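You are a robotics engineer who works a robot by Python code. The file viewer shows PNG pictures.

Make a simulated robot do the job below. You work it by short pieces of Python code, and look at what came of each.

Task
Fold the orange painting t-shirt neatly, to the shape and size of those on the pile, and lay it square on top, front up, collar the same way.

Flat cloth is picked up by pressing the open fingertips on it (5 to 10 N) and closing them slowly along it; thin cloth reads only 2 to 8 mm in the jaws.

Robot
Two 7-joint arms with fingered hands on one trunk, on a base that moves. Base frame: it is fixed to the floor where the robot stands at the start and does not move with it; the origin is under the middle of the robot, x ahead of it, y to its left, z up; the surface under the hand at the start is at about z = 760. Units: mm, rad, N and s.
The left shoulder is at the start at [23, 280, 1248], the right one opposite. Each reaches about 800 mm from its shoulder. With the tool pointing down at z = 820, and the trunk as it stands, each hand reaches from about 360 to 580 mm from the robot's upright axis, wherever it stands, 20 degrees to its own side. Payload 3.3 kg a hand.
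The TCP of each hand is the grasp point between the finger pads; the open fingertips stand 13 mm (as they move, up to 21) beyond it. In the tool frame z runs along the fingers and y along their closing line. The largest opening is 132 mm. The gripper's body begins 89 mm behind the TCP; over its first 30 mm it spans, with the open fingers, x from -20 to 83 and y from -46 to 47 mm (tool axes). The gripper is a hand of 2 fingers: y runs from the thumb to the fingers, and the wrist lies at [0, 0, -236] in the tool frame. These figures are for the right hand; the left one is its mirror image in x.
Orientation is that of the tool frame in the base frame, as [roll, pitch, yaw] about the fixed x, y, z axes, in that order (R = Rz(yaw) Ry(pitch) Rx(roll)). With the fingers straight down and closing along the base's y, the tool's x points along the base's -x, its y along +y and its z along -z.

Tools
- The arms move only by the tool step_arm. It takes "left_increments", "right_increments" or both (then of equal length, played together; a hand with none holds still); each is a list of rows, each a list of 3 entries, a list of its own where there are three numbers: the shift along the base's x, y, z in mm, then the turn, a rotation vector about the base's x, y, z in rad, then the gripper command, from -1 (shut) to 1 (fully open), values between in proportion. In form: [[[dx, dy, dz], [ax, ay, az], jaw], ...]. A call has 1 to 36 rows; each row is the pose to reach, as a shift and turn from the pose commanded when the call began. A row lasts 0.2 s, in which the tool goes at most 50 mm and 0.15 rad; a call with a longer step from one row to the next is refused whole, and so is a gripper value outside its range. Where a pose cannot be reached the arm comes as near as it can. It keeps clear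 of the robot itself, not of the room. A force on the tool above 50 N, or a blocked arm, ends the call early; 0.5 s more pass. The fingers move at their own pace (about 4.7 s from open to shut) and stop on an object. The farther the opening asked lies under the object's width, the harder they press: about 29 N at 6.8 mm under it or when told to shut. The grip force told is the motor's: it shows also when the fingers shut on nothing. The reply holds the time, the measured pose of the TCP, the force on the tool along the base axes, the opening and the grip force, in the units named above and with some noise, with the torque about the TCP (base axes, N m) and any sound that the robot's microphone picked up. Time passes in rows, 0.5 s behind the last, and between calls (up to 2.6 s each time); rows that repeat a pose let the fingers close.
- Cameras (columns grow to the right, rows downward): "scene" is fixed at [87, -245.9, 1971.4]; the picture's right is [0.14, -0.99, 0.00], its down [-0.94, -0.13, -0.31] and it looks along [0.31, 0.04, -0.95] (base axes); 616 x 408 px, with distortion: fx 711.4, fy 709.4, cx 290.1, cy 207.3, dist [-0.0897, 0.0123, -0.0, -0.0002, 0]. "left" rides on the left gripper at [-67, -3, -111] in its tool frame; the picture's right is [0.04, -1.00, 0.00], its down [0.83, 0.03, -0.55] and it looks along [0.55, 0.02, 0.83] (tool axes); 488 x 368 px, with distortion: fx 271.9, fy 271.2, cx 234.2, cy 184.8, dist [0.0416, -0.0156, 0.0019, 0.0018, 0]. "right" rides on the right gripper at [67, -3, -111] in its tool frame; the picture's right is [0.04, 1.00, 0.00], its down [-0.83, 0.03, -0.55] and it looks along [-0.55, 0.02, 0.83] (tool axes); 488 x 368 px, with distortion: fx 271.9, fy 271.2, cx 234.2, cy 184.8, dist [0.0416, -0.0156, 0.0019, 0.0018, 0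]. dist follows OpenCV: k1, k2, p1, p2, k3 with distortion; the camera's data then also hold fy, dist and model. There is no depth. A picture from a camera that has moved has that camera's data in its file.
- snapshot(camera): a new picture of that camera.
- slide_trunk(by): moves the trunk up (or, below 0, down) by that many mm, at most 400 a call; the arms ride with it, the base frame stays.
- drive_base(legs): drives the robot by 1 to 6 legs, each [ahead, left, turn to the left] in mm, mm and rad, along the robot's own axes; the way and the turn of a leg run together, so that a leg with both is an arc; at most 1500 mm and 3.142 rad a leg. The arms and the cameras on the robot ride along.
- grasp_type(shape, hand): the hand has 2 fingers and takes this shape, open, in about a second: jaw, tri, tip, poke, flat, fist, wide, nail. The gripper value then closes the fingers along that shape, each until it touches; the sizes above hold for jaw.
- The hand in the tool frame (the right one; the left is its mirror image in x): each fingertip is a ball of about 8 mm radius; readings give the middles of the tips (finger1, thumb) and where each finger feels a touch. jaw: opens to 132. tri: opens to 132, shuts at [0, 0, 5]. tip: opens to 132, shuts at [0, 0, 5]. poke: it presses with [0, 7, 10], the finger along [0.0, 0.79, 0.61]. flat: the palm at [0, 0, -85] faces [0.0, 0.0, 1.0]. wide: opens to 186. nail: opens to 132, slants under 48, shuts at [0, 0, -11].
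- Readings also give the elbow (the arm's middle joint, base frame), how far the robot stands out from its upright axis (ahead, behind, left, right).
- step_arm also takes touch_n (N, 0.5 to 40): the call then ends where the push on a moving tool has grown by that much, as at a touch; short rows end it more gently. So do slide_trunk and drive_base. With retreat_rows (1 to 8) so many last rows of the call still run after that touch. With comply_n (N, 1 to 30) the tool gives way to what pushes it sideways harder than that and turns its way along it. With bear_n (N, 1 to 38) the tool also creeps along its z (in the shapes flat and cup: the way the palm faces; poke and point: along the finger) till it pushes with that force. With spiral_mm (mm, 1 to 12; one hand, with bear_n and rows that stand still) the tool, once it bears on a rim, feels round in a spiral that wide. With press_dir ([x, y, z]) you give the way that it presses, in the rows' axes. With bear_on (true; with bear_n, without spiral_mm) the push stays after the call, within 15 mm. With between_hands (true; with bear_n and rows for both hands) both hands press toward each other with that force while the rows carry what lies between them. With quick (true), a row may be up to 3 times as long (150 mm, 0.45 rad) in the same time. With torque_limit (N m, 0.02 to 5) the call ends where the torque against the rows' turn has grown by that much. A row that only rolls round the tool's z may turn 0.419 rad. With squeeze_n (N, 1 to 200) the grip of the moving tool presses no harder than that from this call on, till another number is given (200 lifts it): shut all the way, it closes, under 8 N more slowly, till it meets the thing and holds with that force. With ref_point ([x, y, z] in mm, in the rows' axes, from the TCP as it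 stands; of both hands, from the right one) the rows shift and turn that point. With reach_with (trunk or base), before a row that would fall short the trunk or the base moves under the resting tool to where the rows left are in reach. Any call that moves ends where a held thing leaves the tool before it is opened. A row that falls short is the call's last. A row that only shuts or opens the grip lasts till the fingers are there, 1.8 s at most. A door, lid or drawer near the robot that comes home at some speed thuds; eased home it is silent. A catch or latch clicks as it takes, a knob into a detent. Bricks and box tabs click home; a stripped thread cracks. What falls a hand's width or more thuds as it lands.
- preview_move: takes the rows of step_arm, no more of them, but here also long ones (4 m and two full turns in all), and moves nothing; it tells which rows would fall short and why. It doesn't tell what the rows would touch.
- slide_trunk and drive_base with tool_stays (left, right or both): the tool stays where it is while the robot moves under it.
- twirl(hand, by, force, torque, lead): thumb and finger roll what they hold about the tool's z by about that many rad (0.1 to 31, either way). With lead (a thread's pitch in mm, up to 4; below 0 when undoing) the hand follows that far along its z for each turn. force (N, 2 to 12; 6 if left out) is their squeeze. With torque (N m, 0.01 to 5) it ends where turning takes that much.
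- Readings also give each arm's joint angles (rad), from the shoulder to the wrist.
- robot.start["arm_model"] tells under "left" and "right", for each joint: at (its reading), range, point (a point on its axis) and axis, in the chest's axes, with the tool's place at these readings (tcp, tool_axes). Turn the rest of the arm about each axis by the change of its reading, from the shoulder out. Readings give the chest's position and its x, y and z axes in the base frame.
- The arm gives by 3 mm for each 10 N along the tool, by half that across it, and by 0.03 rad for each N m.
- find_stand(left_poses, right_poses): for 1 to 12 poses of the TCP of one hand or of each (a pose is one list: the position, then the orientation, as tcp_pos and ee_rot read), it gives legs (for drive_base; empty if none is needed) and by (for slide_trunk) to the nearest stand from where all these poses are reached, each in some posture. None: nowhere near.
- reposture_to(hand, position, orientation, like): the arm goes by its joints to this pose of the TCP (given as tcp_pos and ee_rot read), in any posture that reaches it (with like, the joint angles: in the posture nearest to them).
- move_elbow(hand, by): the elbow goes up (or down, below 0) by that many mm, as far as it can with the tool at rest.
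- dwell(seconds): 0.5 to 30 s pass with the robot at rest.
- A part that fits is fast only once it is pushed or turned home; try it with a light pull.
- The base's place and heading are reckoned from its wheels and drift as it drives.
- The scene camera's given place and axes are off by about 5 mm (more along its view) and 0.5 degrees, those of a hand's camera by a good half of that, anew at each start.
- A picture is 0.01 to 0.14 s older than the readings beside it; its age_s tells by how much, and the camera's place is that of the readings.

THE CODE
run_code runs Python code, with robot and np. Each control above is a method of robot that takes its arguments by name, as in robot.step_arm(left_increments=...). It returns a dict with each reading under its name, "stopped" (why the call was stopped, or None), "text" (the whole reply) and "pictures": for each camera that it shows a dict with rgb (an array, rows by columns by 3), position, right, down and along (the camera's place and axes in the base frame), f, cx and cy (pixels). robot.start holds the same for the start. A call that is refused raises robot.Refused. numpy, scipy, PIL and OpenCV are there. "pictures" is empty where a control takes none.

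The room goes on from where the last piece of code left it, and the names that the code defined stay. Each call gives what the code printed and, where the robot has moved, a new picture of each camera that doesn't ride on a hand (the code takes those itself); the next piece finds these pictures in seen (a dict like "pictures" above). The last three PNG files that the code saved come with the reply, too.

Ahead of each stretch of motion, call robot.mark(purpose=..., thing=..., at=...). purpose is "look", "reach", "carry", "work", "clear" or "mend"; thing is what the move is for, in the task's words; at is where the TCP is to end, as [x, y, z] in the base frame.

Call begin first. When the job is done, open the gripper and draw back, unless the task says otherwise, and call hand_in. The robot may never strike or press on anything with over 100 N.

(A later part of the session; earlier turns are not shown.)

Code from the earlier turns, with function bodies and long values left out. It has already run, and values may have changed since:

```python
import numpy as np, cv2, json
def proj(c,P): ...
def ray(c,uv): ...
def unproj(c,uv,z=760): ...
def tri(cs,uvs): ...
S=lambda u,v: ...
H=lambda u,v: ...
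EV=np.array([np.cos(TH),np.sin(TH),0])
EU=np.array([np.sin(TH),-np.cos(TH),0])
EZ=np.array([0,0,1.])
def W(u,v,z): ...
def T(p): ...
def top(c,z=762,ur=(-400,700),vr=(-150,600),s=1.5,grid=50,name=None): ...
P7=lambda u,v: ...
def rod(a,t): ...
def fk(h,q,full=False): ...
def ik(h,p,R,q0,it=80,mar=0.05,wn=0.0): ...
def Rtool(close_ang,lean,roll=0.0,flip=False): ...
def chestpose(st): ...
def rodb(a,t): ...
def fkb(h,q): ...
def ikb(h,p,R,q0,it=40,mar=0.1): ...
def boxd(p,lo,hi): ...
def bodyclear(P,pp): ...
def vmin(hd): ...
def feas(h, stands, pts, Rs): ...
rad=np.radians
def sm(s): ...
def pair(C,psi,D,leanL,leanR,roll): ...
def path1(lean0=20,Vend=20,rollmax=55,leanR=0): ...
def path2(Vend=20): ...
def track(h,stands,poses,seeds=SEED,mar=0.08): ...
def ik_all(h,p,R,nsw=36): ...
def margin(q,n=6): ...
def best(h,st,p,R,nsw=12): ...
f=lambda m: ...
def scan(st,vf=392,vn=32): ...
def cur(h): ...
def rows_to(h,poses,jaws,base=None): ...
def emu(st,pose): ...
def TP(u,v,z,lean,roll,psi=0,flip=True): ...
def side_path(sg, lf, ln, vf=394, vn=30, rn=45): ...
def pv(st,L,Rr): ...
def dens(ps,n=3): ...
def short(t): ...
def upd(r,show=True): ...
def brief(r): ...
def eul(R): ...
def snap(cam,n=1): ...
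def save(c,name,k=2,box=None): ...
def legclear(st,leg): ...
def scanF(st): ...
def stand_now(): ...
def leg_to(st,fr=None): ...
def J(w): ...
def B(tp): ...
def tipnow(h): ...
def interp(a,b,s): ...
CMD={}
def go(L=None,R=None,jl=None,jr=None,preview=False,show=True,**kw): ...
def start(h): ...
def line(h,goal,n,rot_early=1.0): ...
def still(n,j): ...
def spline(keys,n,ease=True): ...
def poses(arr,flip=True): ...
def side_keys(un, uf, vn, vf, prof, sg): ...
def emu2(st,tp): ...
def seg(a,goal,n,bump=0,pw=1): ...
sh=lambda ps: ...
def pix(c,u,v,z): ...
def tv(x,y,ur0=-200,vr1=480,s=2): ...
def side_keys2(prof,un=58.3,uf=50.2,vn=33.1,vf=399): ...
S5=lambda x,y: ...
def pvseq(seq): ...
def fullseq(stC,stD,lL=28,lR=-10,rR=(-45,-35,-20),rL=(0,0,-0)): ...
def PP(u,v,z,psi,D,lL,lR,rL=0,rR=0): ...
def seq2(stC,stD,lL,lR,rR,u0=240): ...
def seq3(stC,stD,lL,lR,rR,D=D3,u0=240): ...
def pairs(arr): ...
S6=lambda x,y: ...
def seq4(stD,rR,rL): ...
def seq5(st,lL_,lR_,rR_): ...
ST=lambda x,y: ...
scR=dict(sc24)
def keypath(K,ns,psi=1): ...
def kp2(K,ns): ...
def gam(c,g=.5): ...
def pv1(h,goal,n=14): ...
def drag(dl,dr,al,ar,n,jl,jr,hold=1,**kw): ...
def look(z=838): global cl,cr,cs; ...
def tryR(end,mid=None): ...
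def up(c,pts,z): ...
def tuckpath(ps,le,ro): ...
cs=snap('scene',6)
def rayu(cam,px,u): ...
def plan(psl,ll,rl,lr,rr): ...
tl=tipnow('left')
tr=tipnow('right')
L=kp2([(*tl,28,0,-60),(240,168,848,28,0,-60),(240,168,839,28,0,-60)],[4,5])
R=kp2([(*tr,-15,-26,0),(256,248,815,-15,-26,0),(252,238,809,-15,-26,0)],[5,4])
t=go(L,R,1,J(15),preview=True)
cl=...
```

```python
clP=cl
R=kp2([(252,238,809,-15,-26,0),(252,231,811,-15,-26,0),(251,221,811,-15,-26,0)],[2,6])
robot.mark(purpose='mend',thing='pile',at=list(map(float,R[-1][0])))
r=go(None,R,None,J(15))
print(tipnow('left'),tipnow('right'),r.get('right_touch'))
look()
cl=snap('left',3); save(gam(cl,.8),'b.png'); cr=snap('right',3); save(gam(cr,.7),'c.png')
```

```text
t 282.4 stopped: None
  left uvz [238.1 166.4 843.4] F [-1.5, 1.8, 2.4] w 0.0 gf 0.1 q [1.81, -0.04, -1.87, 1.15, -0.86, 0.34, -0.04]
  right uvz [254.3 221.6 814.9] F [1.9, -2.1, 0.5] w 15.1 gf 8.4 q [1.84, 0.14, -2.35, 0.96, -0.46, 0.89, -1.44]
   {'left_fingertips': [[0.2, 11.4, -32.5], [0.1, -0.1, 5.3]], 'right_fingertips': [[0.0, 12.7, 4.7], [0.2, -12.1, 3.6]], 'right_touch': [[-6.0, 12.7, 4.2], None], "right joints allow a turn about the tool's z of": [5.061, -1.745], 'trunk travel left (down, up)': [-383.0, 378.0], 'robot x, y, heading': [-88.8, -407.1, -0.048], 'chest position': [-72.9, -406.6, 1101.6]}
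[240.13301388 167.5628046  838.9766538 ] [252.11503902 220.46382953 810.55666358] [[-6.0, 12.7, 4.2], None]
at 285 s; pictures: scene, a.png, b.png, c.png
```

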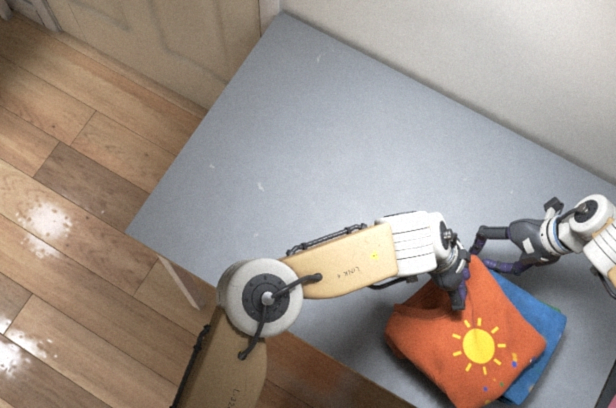

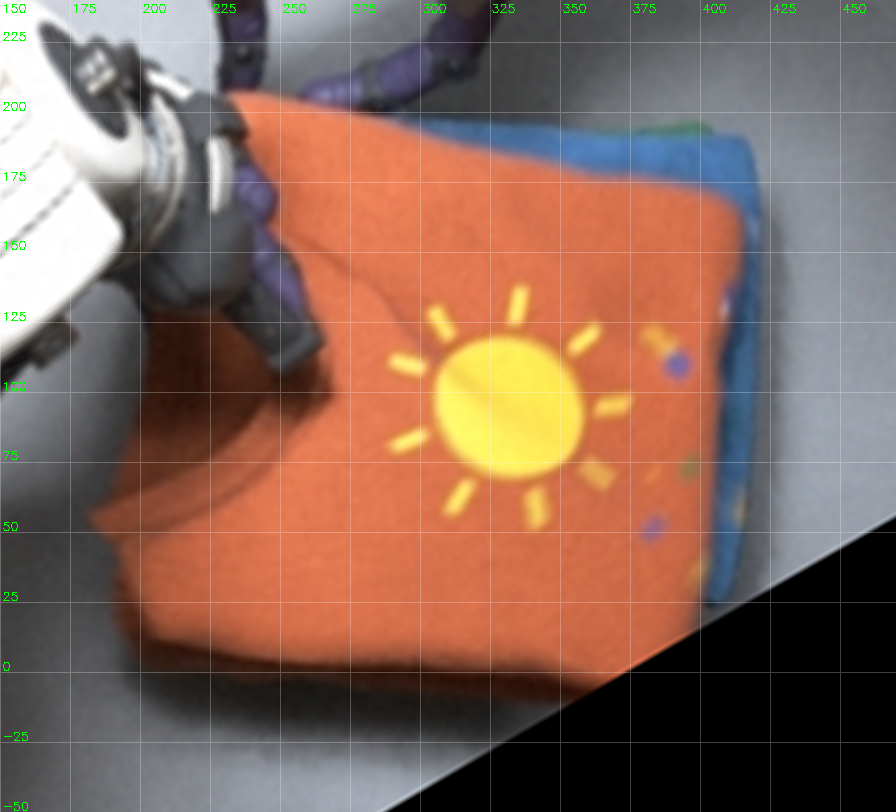

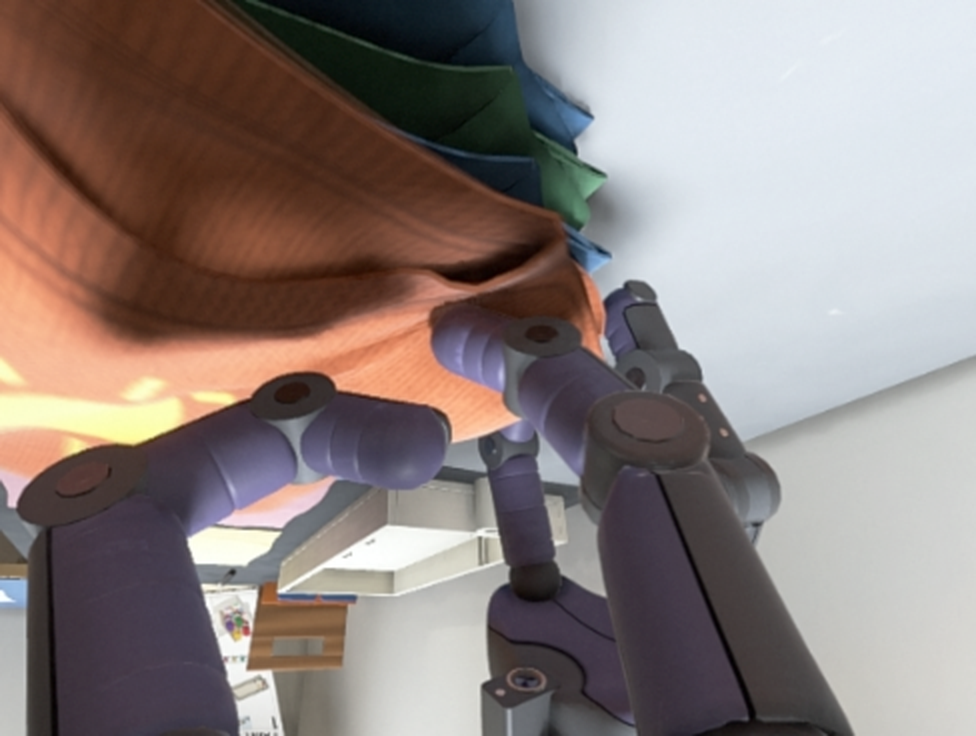

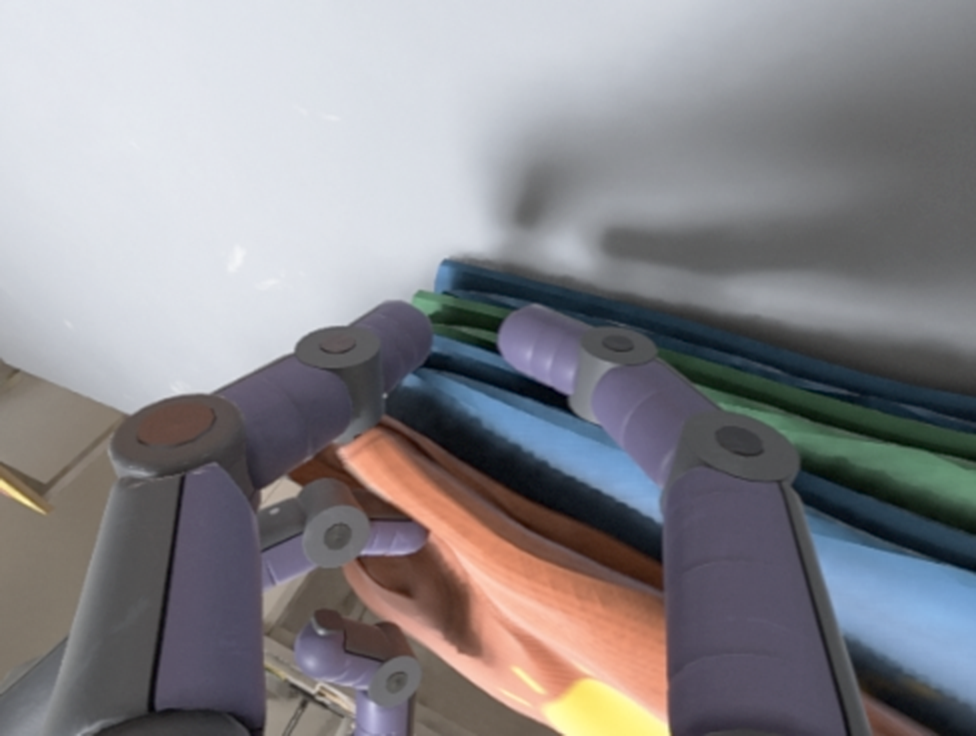

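```python
robot.mark(purpose='mend',thing='pile',at=list(map(float,W(262,255,825))))
D=[EV*22+EZ*3,EV*32+EZ*10+EU*4,EV*35+EZ*16+EU*8]
r=upd(robot.step_arm(right_increments=[[list(map(float,d)),[0,0,0],J(40)] for d in D])); CMD.pop('right',None)
print(tipnow('left'),tipnow('right'),r.get('right_touch'))
look()
cl=snap('left',3); save(gam(cl,.8),'b.png'); cr=snap('right',3); save(gam(cr,.7),'c.png')
```

```text
t 286.5 stopped: None
  left uvz [237.8 166.1 843.7] F [-1.3, 1.5, 2.6] w 0.0 gf 0.0 q [1.81, -0.04, -1.87, 1.15, -0.86, 0.34, -0.04]
  right uvz [261.  256.7 831.3] F [0.3, -0.2, 0.3] w 39.4 gf 0.1 q [1.79, 0.06, -2.44, 0.65, -0.42, 1.12, -1.45]
   {'left_fingertips': [[0.2, 11.4, -32.5], [0.1, -0.1, 5.3]], 'right_fingertips': [[-0.4, 28.2, 5.2], [-0.7, -28.2, 5.4]], "right joints allow a turn about the tool's z of": [4.712, -1.745], 'trunk travel left (down, up)': [-383.0, 378.0], 'robot x, y, heading': [-88.8, -407.1, -0.048], 'chest position': [-73.2, -406.3, 1101.6]}
[239.80345212 167.31503648 839.2766538 ] [258.79521491 255.53207069 826.95666358] None
at 286 s; pictures: scene, a.png, b.png, c.png
```

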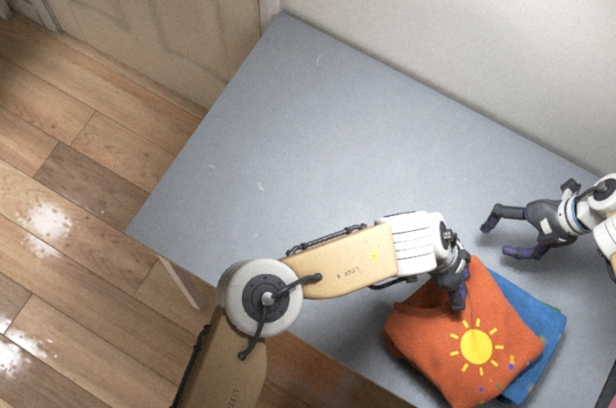

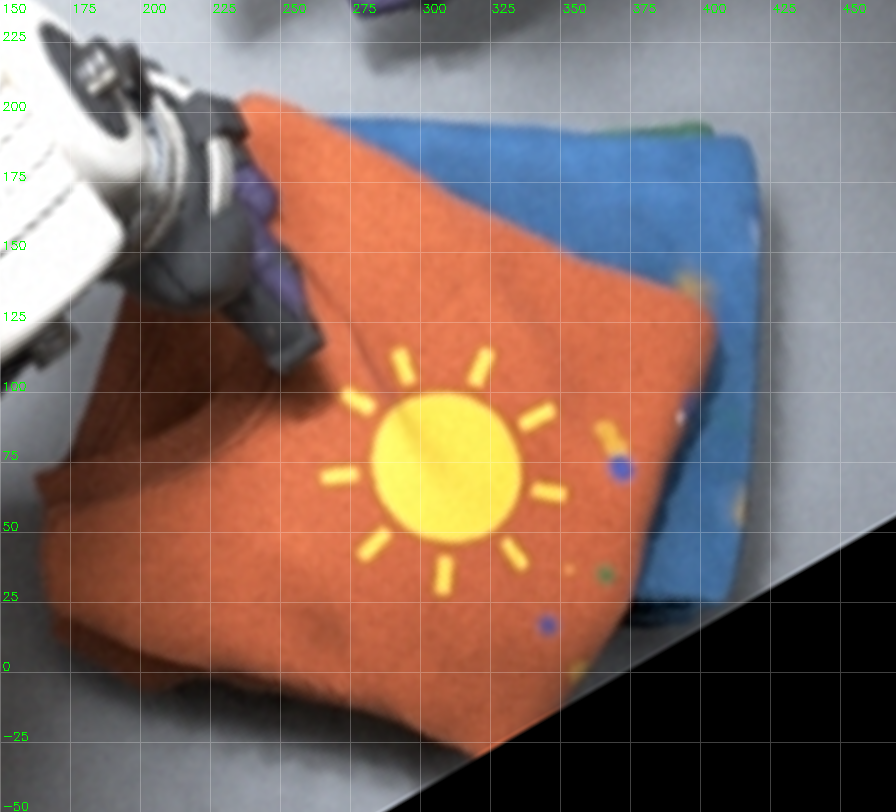

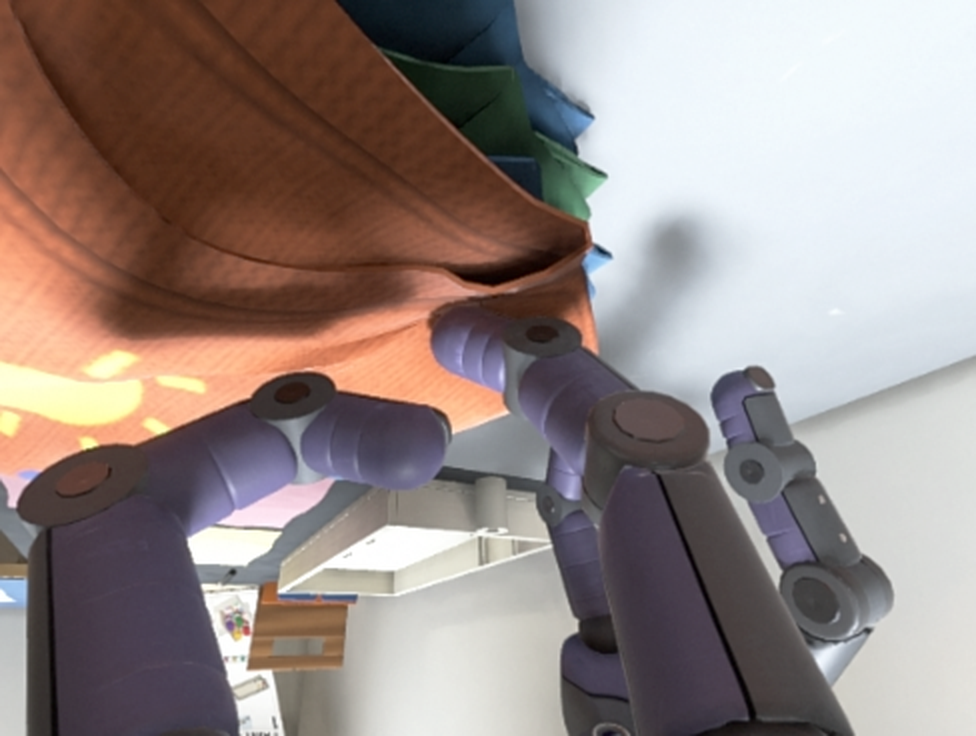

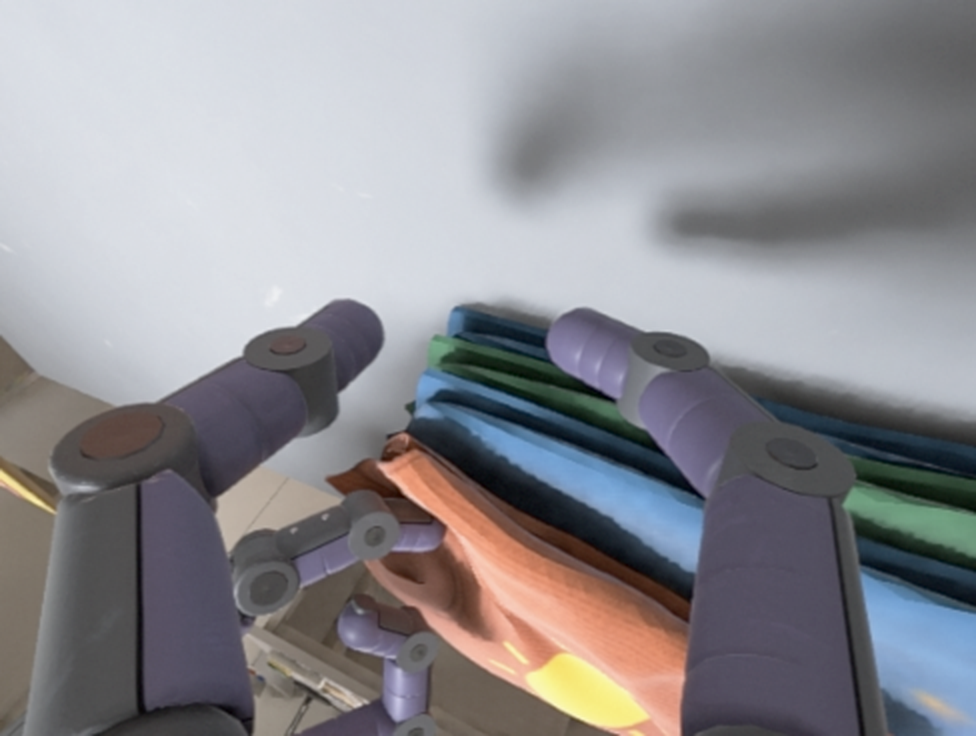

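```python
cs2=snap('scene',6); c=dict(scR); c['rgb']=cs2['rgb']
print(np.abs(cs2['rgb'].astype(int)-cs['rgb'].astype(int))[230:408,380:580].mean())
top(gam(c,.75),840,(130,470),(-70,240),2.8,25,'a.png')
save(gam(c,.7),'b.png',5,(375,235,585,408))
```

```text
1.3104213483146068
at 286 s; pictures: a.png, b.png
```

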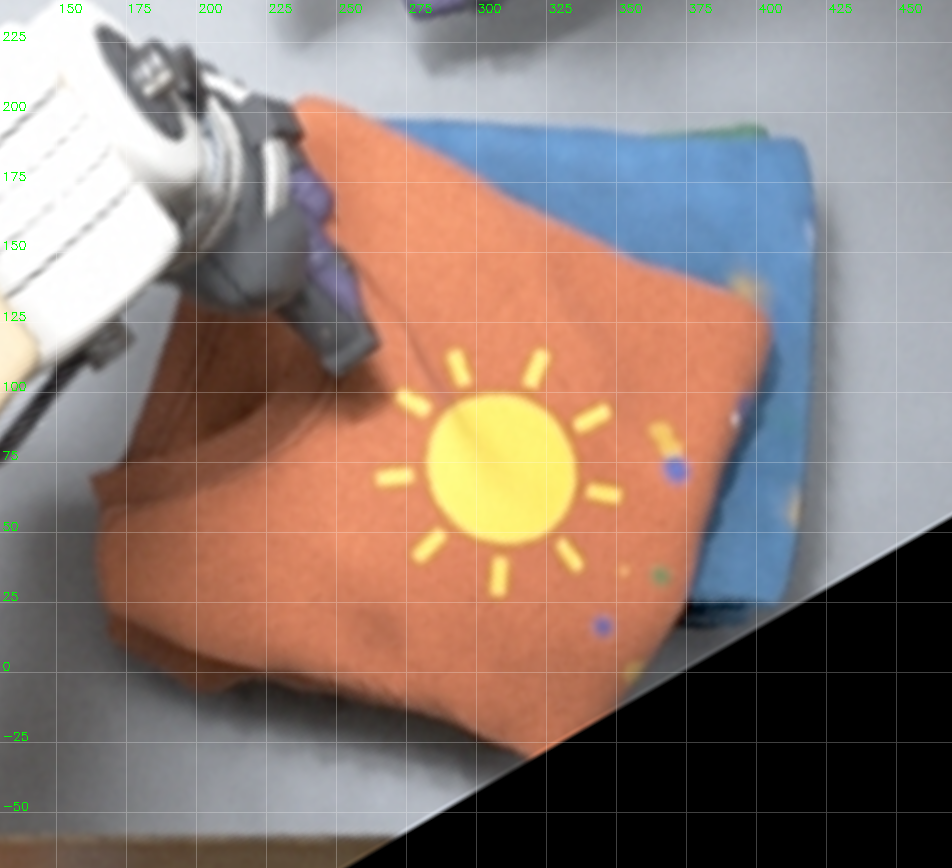

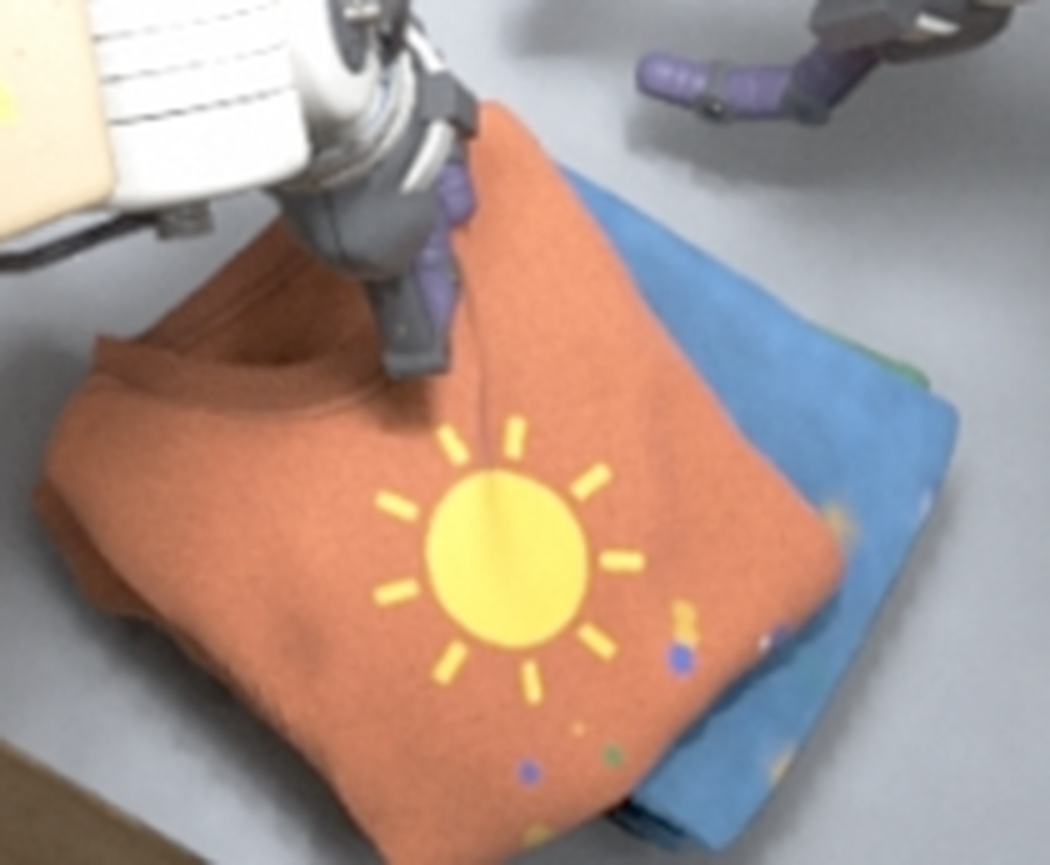

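```python
CMD.pop('right',None)
tr=tipnow('right')
R=kp2([(*tr,-15,-26,0),(300,250,880,-12,-20,-2),(368,130,892,-4,-6,-12),(375,58,872,0,0,-18),(375,56,856,0,0,-18)],[4,7,5,3])
R2=R+kp2([(375,56,856,0,0,-18),(375,56,835,0,0,-18),(360,61,835,0,0,-18),(360,70,880,0,0,-12),(370,130,880,0,0,3),(405,135,860,0,0,0),(405,135,840,0,0,0)],[1,1,2,3,2,1])
t=go(None,R2,None,J(36),preview=True); print(t)
if 'fall short' not in t:
    robot.mark(purpose='mend',thing='orange t-shirt',at=list(map(float,R[-1][0])))
    r=go(None,R,None,J(36))
    print(tipnow('right'))
    look()
    cr=snap('right',3); save(gam(cr,.7),'c.png')
```

```text
every row is in reach
t 290.8 stopped: None
  left uvz [237.9 166.1 843.6] F [-1.2, 0.7, 1.9] w 0.0 gf 0.0 q [1.81, -0.04, -1.87, 1.15, -0.85, 0.34, -0.04]
  right uvz [375.7  54.6 861.7] F [-0.2, 0.0, 1.1] w 36.5 gf 0.1 q [2.22, 0.27, -2.03, 2.1, -1.04, 0.35, -0.69]
   {'left_fingertips': [[0.2, 11.4, -32.5], [-0.1, 0.3, 4.4]], 'right_fingertips': [[0.8, 25.7, 5.1], [-0.2, -27.2, 5.5]], "right joints allow a turn about the tool's z of": [3.665, -2.269], 'trunk travel left (down, up)': [-383.0, 378.0], 'robot x, y, heading': [-88.8, -407.1, -0.048], 'chest position': [-74.0, -406.3, 1102.1]}
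[375.67493348  54.597195   856.70002291]
at 291 s; pictures: scene, b.png, a.png, c.png
```

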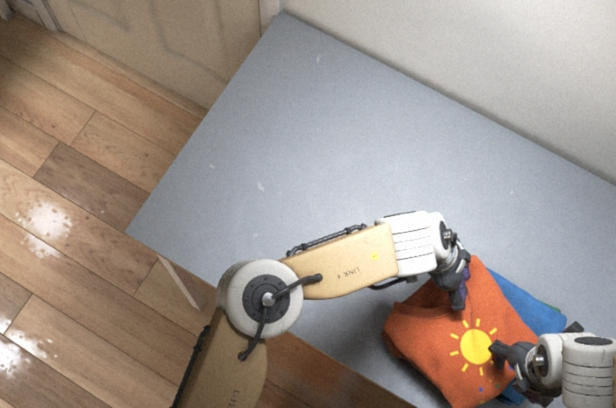

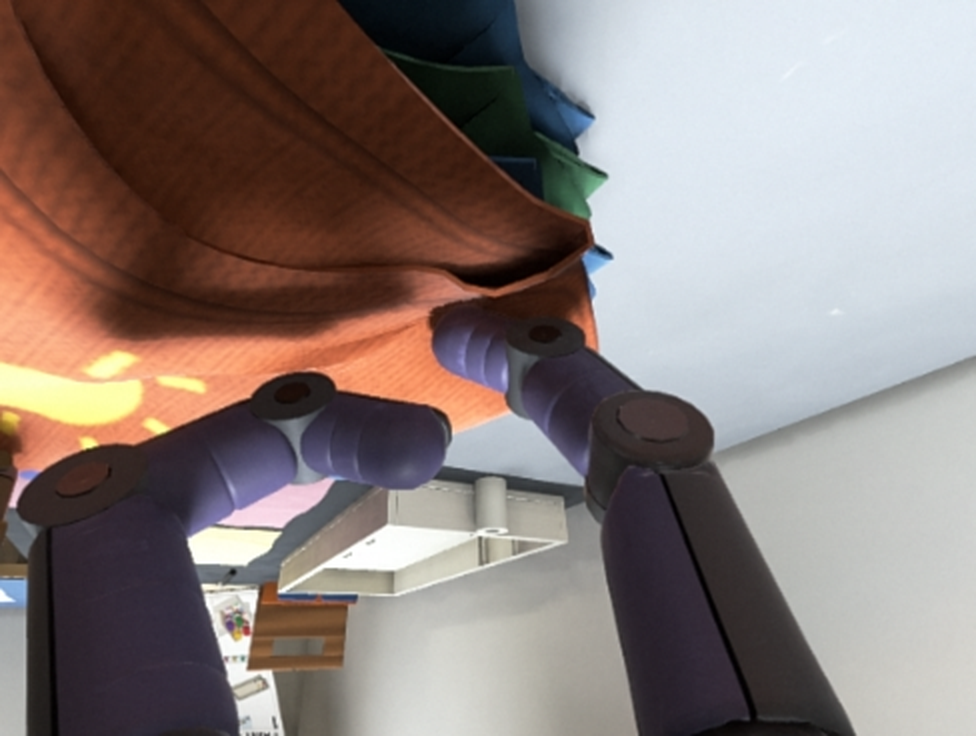

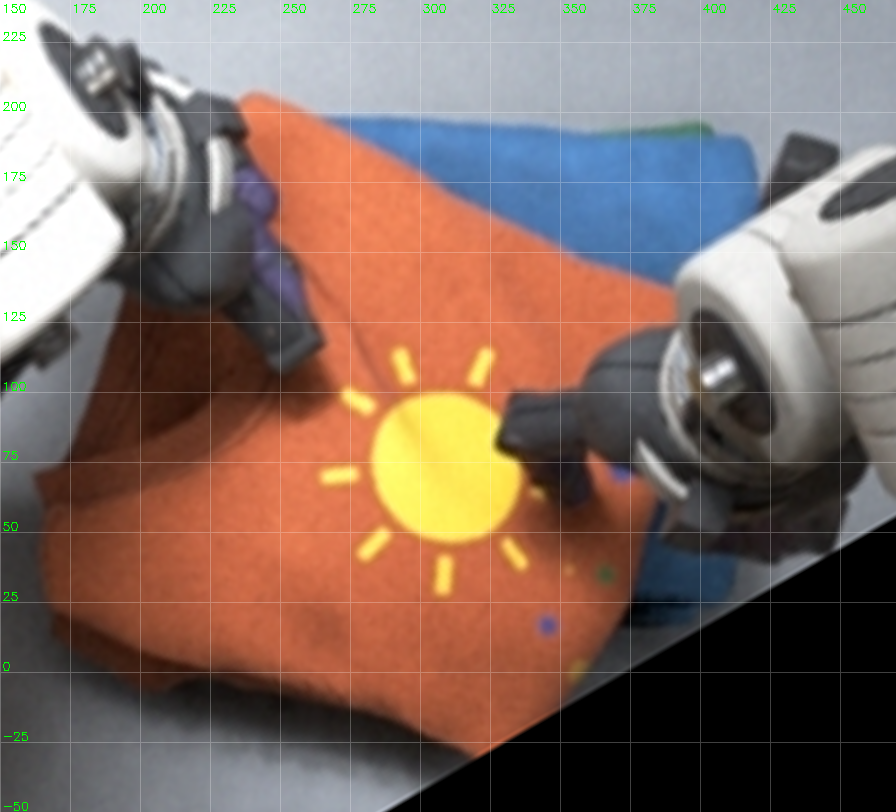

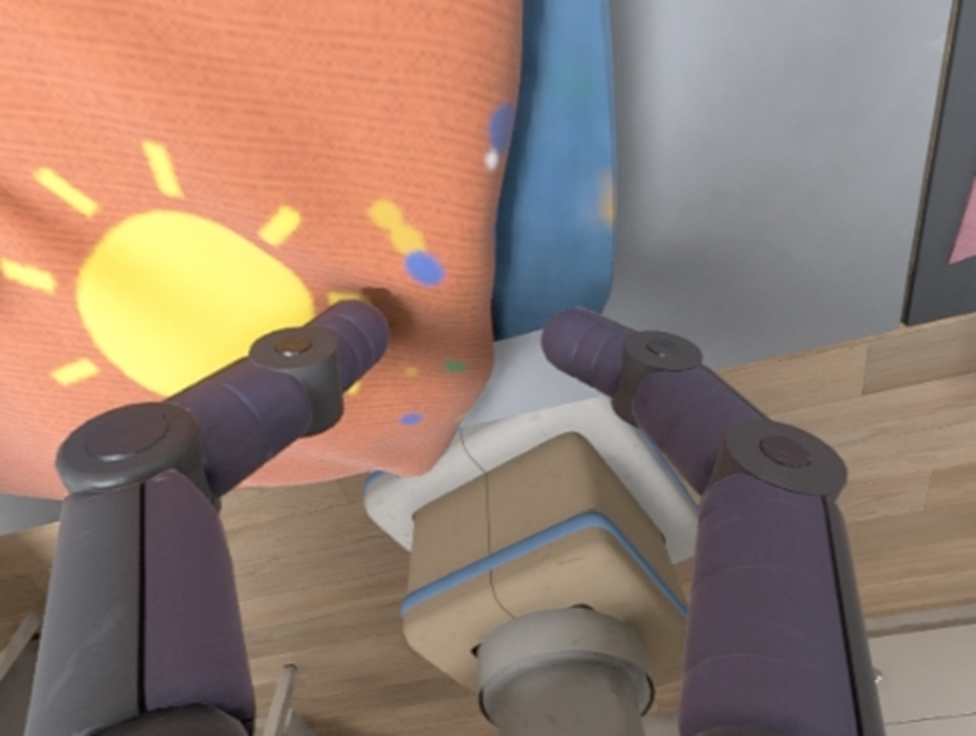

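```python
R=kp2([(375,56,856,0,0,-18),(375,56,841,0,0,-18),(375,56,834.5,0,0,-18)],[3,4])
robot.mark(purpose='mend',thing='orange t-shirt',at=list(map(float,R[-1][0])))
r=go(None,R,None,J(36))
print(tipnow('right'),r.get('right_touch'))
cr=snap('right',2); save(gam(cr,.7),'c.png')
```

```text
t 292.3 stopped: None
  left uvz [237.7 166.  843.8] F [-0.9, 1.0, 2.5] w 0.0 gf 0.0 q [1.81, -0.04, -1.87, 1.15, -0.85, 0.34, -0.04]
  right uvz [375.8  54.8 840.6] F [-0.2, 0.4, 3.5] w 36.7 gf 0.1 q [2.16, 0.26, -2.06, 2.09, -1.03, 0.28, -0.69]
   {'left_fingertips': [[0.2, 11.4, -32.5], [0.4, 0.2, 5.3]], 'right_fingertips': [[0.8, 25.7, 5.1], [-0.2, -27.2, 5.5]], "right joints allow a turn about the tool's z of": [3.665, -2.269], 'trunk travel left (down, up)': [-383.0, 378.0], 'robot x, y, heading': [-88.8, -407.1, -0.048], 'chest position': [-74.2, -406.2, 1102.1]}
[375.8092056   54.76545289 835.60001634] None
at 292 s; pictures: scene, c.png
```

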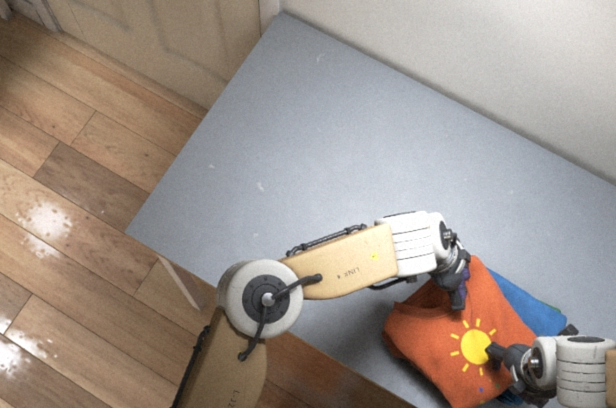

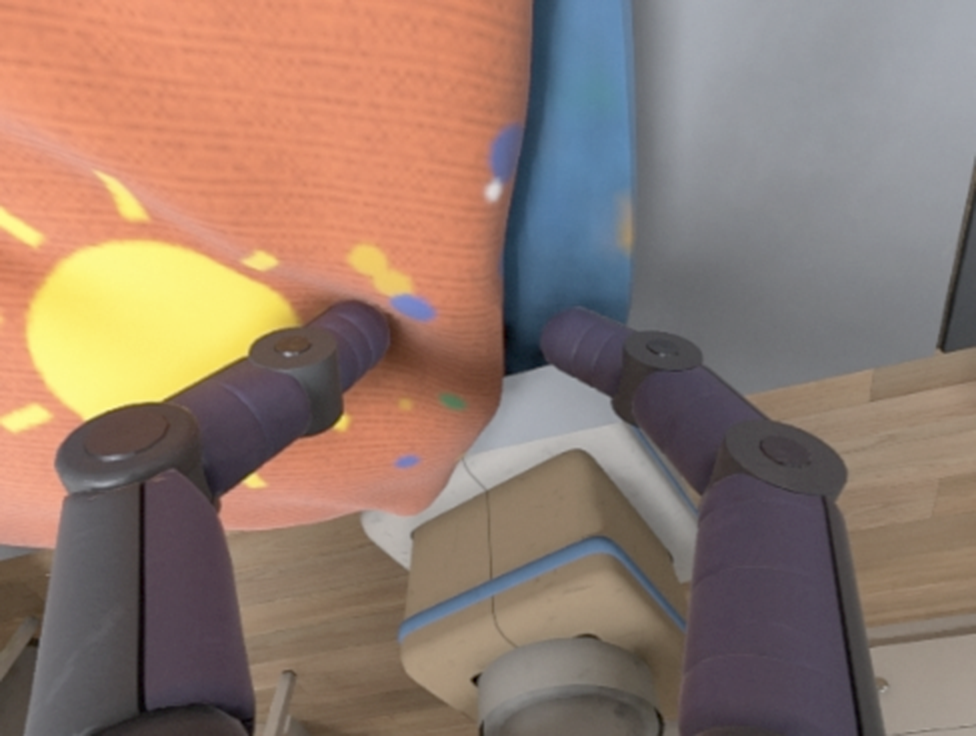

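```python
nrm=EU*np.cos(rad(-18))+EV*np.sin(rad(-18))
ws=[31,26,21,16,11,6,0,0,0]
rows=[[list(map(float,nrm*(-min(36-w,31)/2))),[0,0,0],J(w)] for w in ws]
robot.mark(purpose='mend',thing='orange t-shirt',at=list(map(float,W(361,60,840))))
r=upd(robot.step_arm(right_increments=rows,bear_n=4.5,press_dir=[0,0,-1])); CMD.pop('right',None)
print(tipnow('right'),r.get('right_touch'))
look()
cr=snap('right',2); save(gam(cr,.7),'c.png')
```

```text
t 294.6 stopped: None
  left uvz [238.  166.  843.6] F [-1.0, 0.9, 2.4] w 0.0 gf 0.0 q [1.81, -0.04, -1.87, 1.14, -0.85, 0.35, -0.04]
  right uvz [361.3  59.4 838.5] F [-1.7, -1.5, 4.2] w 15.5 gf 29.3 q [2.15, 0.21, -2.05, 2.02, -1.03, 0.3, -0.71]
   {'left_mean force': [-0.96, 0.76, 2.05], 'left_fingertips': [[0.2, 11.4, -32.5], [0.4, 0.2, 5.3]], 'right_mean force': [-1.72, -1.47, 4.17], 'right_fingertips': [[0.1, 7.5, 0.2], [0.6, -9.7, 1.8]], "right joints allow a turn about the tool's z of": [3.665, -2.269], 'trunk travel left (down, up)': [-383.0, 378.0], 'robot x, y, heading': [-88.8, -407.1, -0.048], 'chest position': [-74.3, -406.4, 1102.1]}
[361.28218036  59.37303602 833.50002291] None
at 295 s; pictures: scene, b.png, a.png, c.png
```

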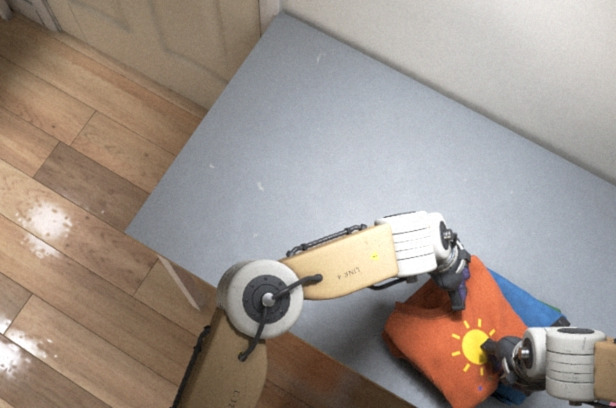

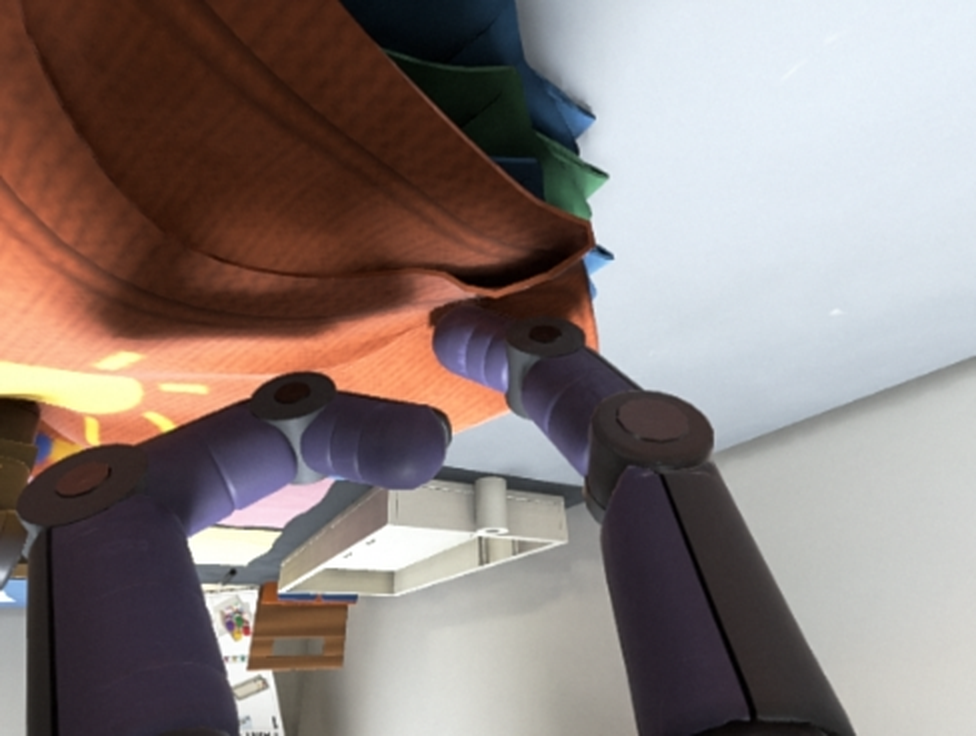

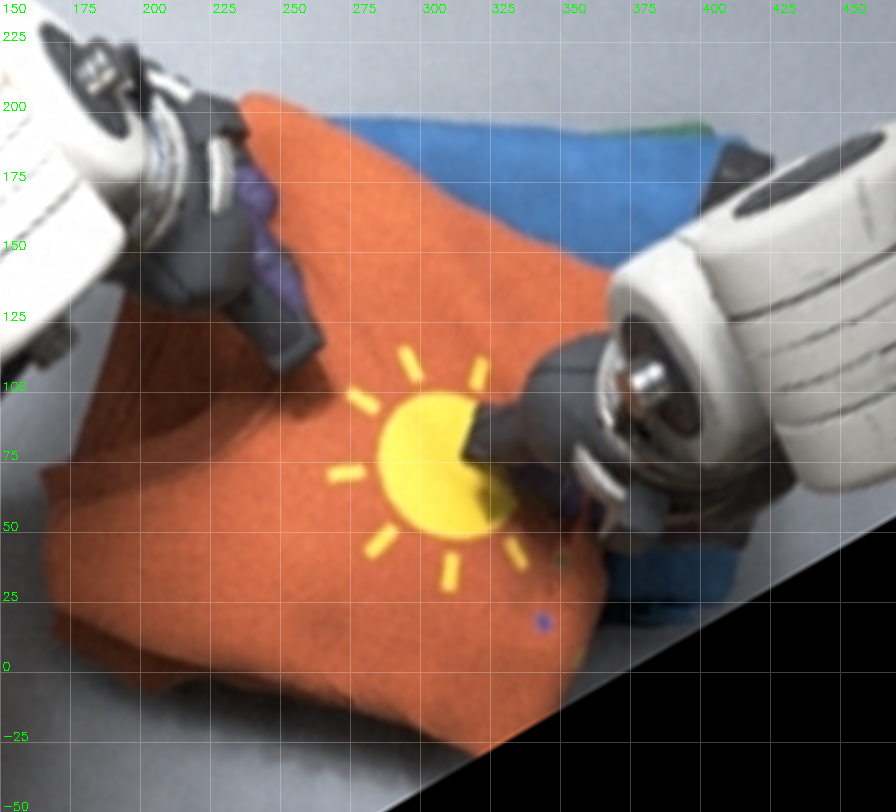

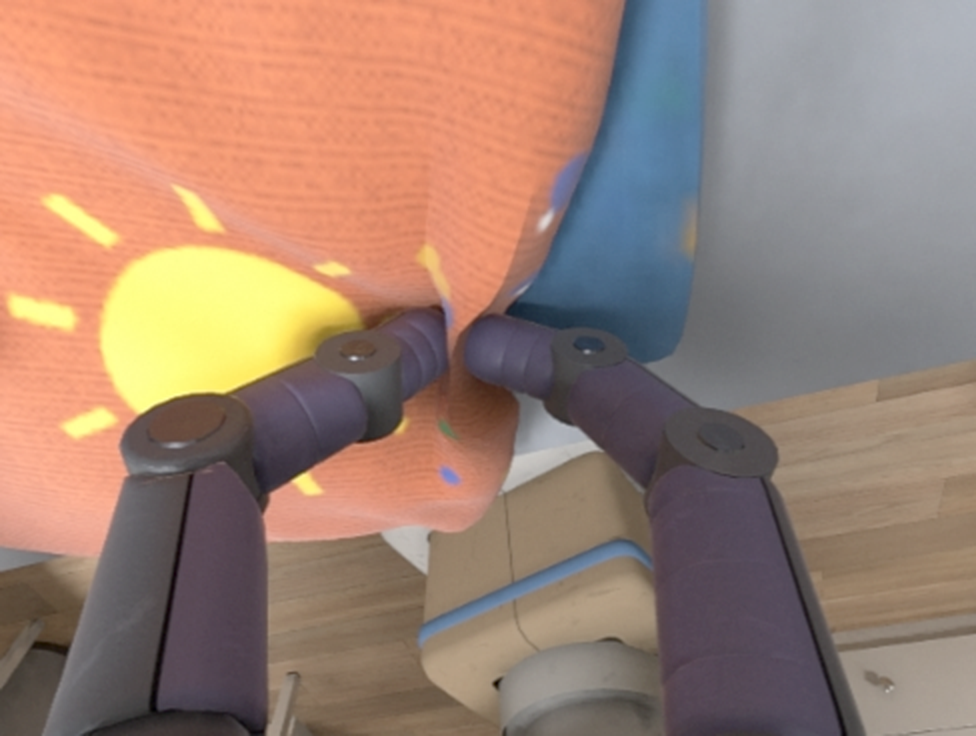

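```python
CMD.clear()
tl=tipnow('left'); tr=tipnow('right')
L=kp2([(*tl,28,0,-60),(236,166,866,28,0,-60),(180,140,888,28,0,-76),(146,118,884,28,0,-88)],[4,7,7])
R=kp2([(*tr,0,0,-18),(358,63,852,0,0,-18),(360,80,878,0,0,-14),(374,122,880,0,0,-3),(390,139,875,0,0,2)],[4,4,6,4])
t=go(L,R,1,-1,preview=True); print(t)
if 'fall short' not in t:
    robot.mark(purpose='mend',thing='orange t-shirt',at=list(map(float,R[-1][0])))
    r=go(L,R,1,-1)
    print(tipnow('right'))
    look()
    cl=snap('left',3); save(gam(cl,.7),'b.png'); cr=snap('right',2); save(gam(cr,.7),'c.png')
```

```text
every row is in reach
t 299.3 stopped: None
  left uvz [143.8 118.2 888.3] F [-0.3, 0.2, 0.1] w 0.0 gf 0.1 q [1.97, 0.15, -2.04, 1.15, -0.87, 0.82, -0.62]
  right uvz [389.2 140.7 878.7] F [-0.5, 0.1, 0.6] w 15.0 gf 29.1 q [2.25, 0.31, -2.18, 1.8, -1.05, 0.48, -1.39]
   {'left_fingertips': [[0.2, 11.4, -32.5], [0.4, 0.2, 5.3]], 'right_fingertips': [[-0.4, 5.3, 1.1], [0.6, -9.7, 1.8]], "left joints allow a turn about the tool's z of": [2.793, -4.014], "right joints allow a turn about the tool's z of": [4.538, -1.745], 'trunk travel left (down, up)': [-383.0, 378.0], 'robot x, y, heading': [-88.8, -407.1, -0.048], 'chest position': [-73.5, -406.1, 1102.0]}
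[389.18058267 140.75225235 873.70008819]
at 299 s; pictures: scene, a.png, b.png, c.png
```

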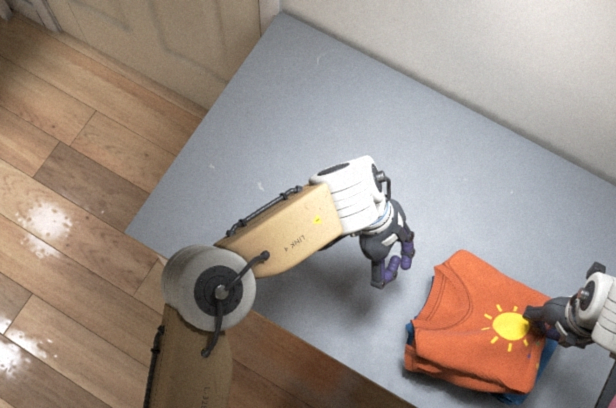

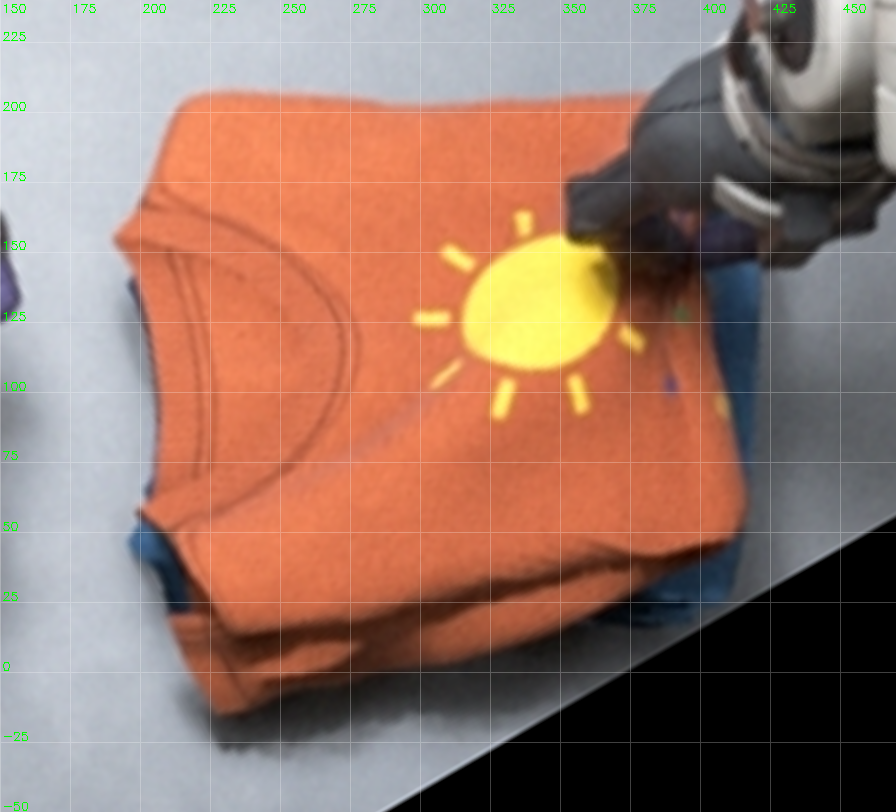

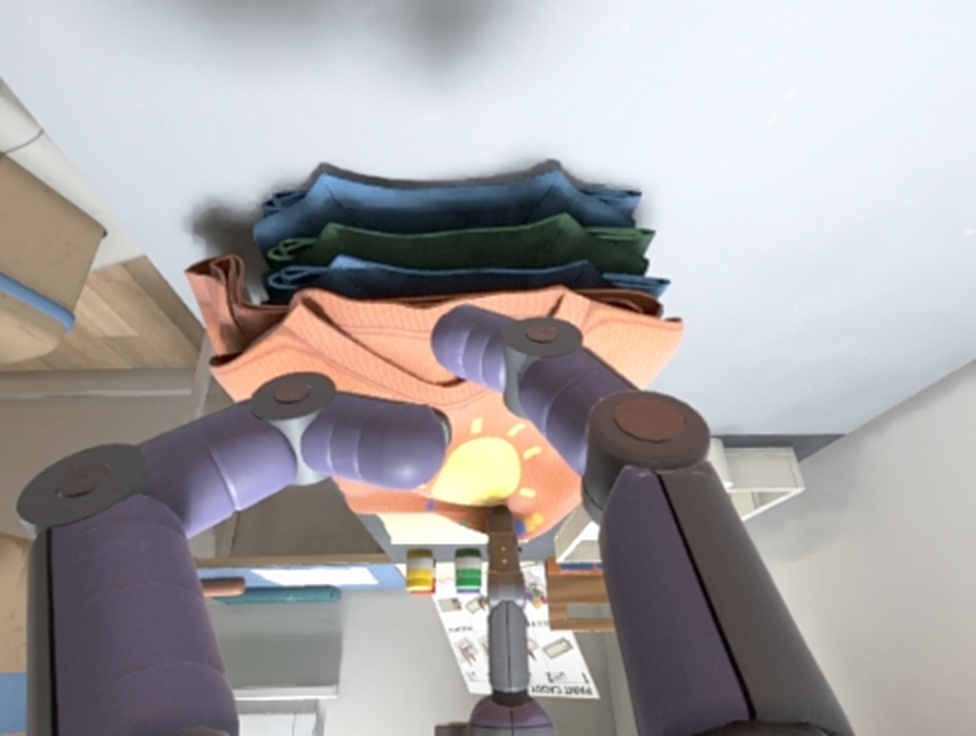

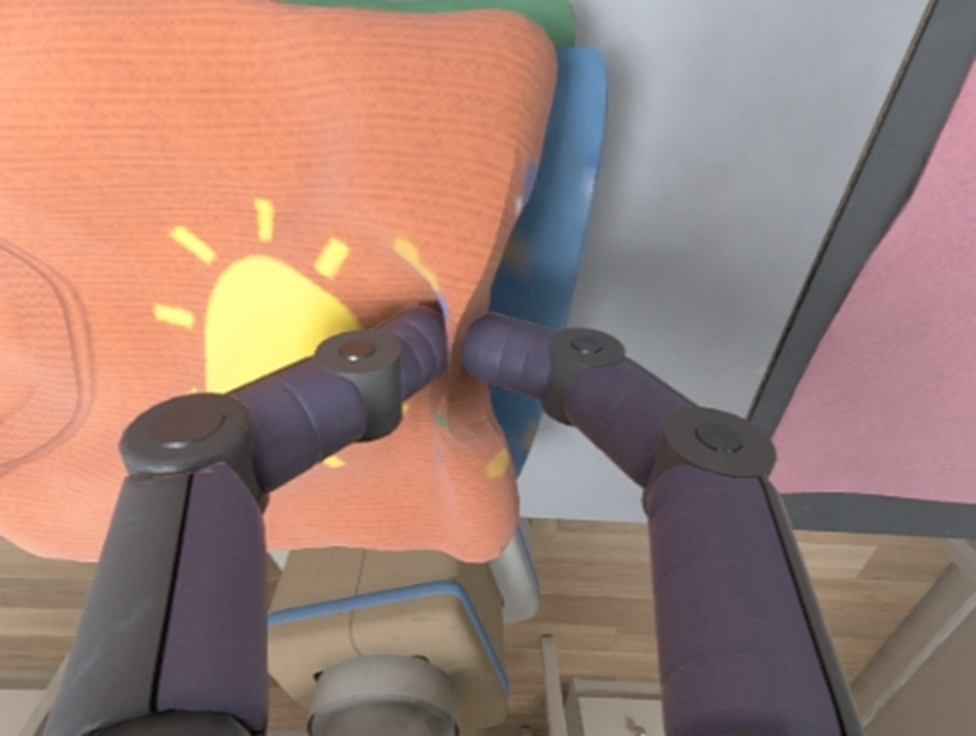

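```python
cl=snap('left',8); save(gam(cl,.65),'b.png',8,(80,105,230,205))
save(gam(cl,.65),'c.png',8,(230,105,360,195))
cs=snap('scene',8); c=dict(scR); c['rgb']=cs['rgb']
save(gam(c,.6),'a.png',9,(395,310,530,408))
```

```text
at 299 s; pictures: b.png, c.png, a.png
```

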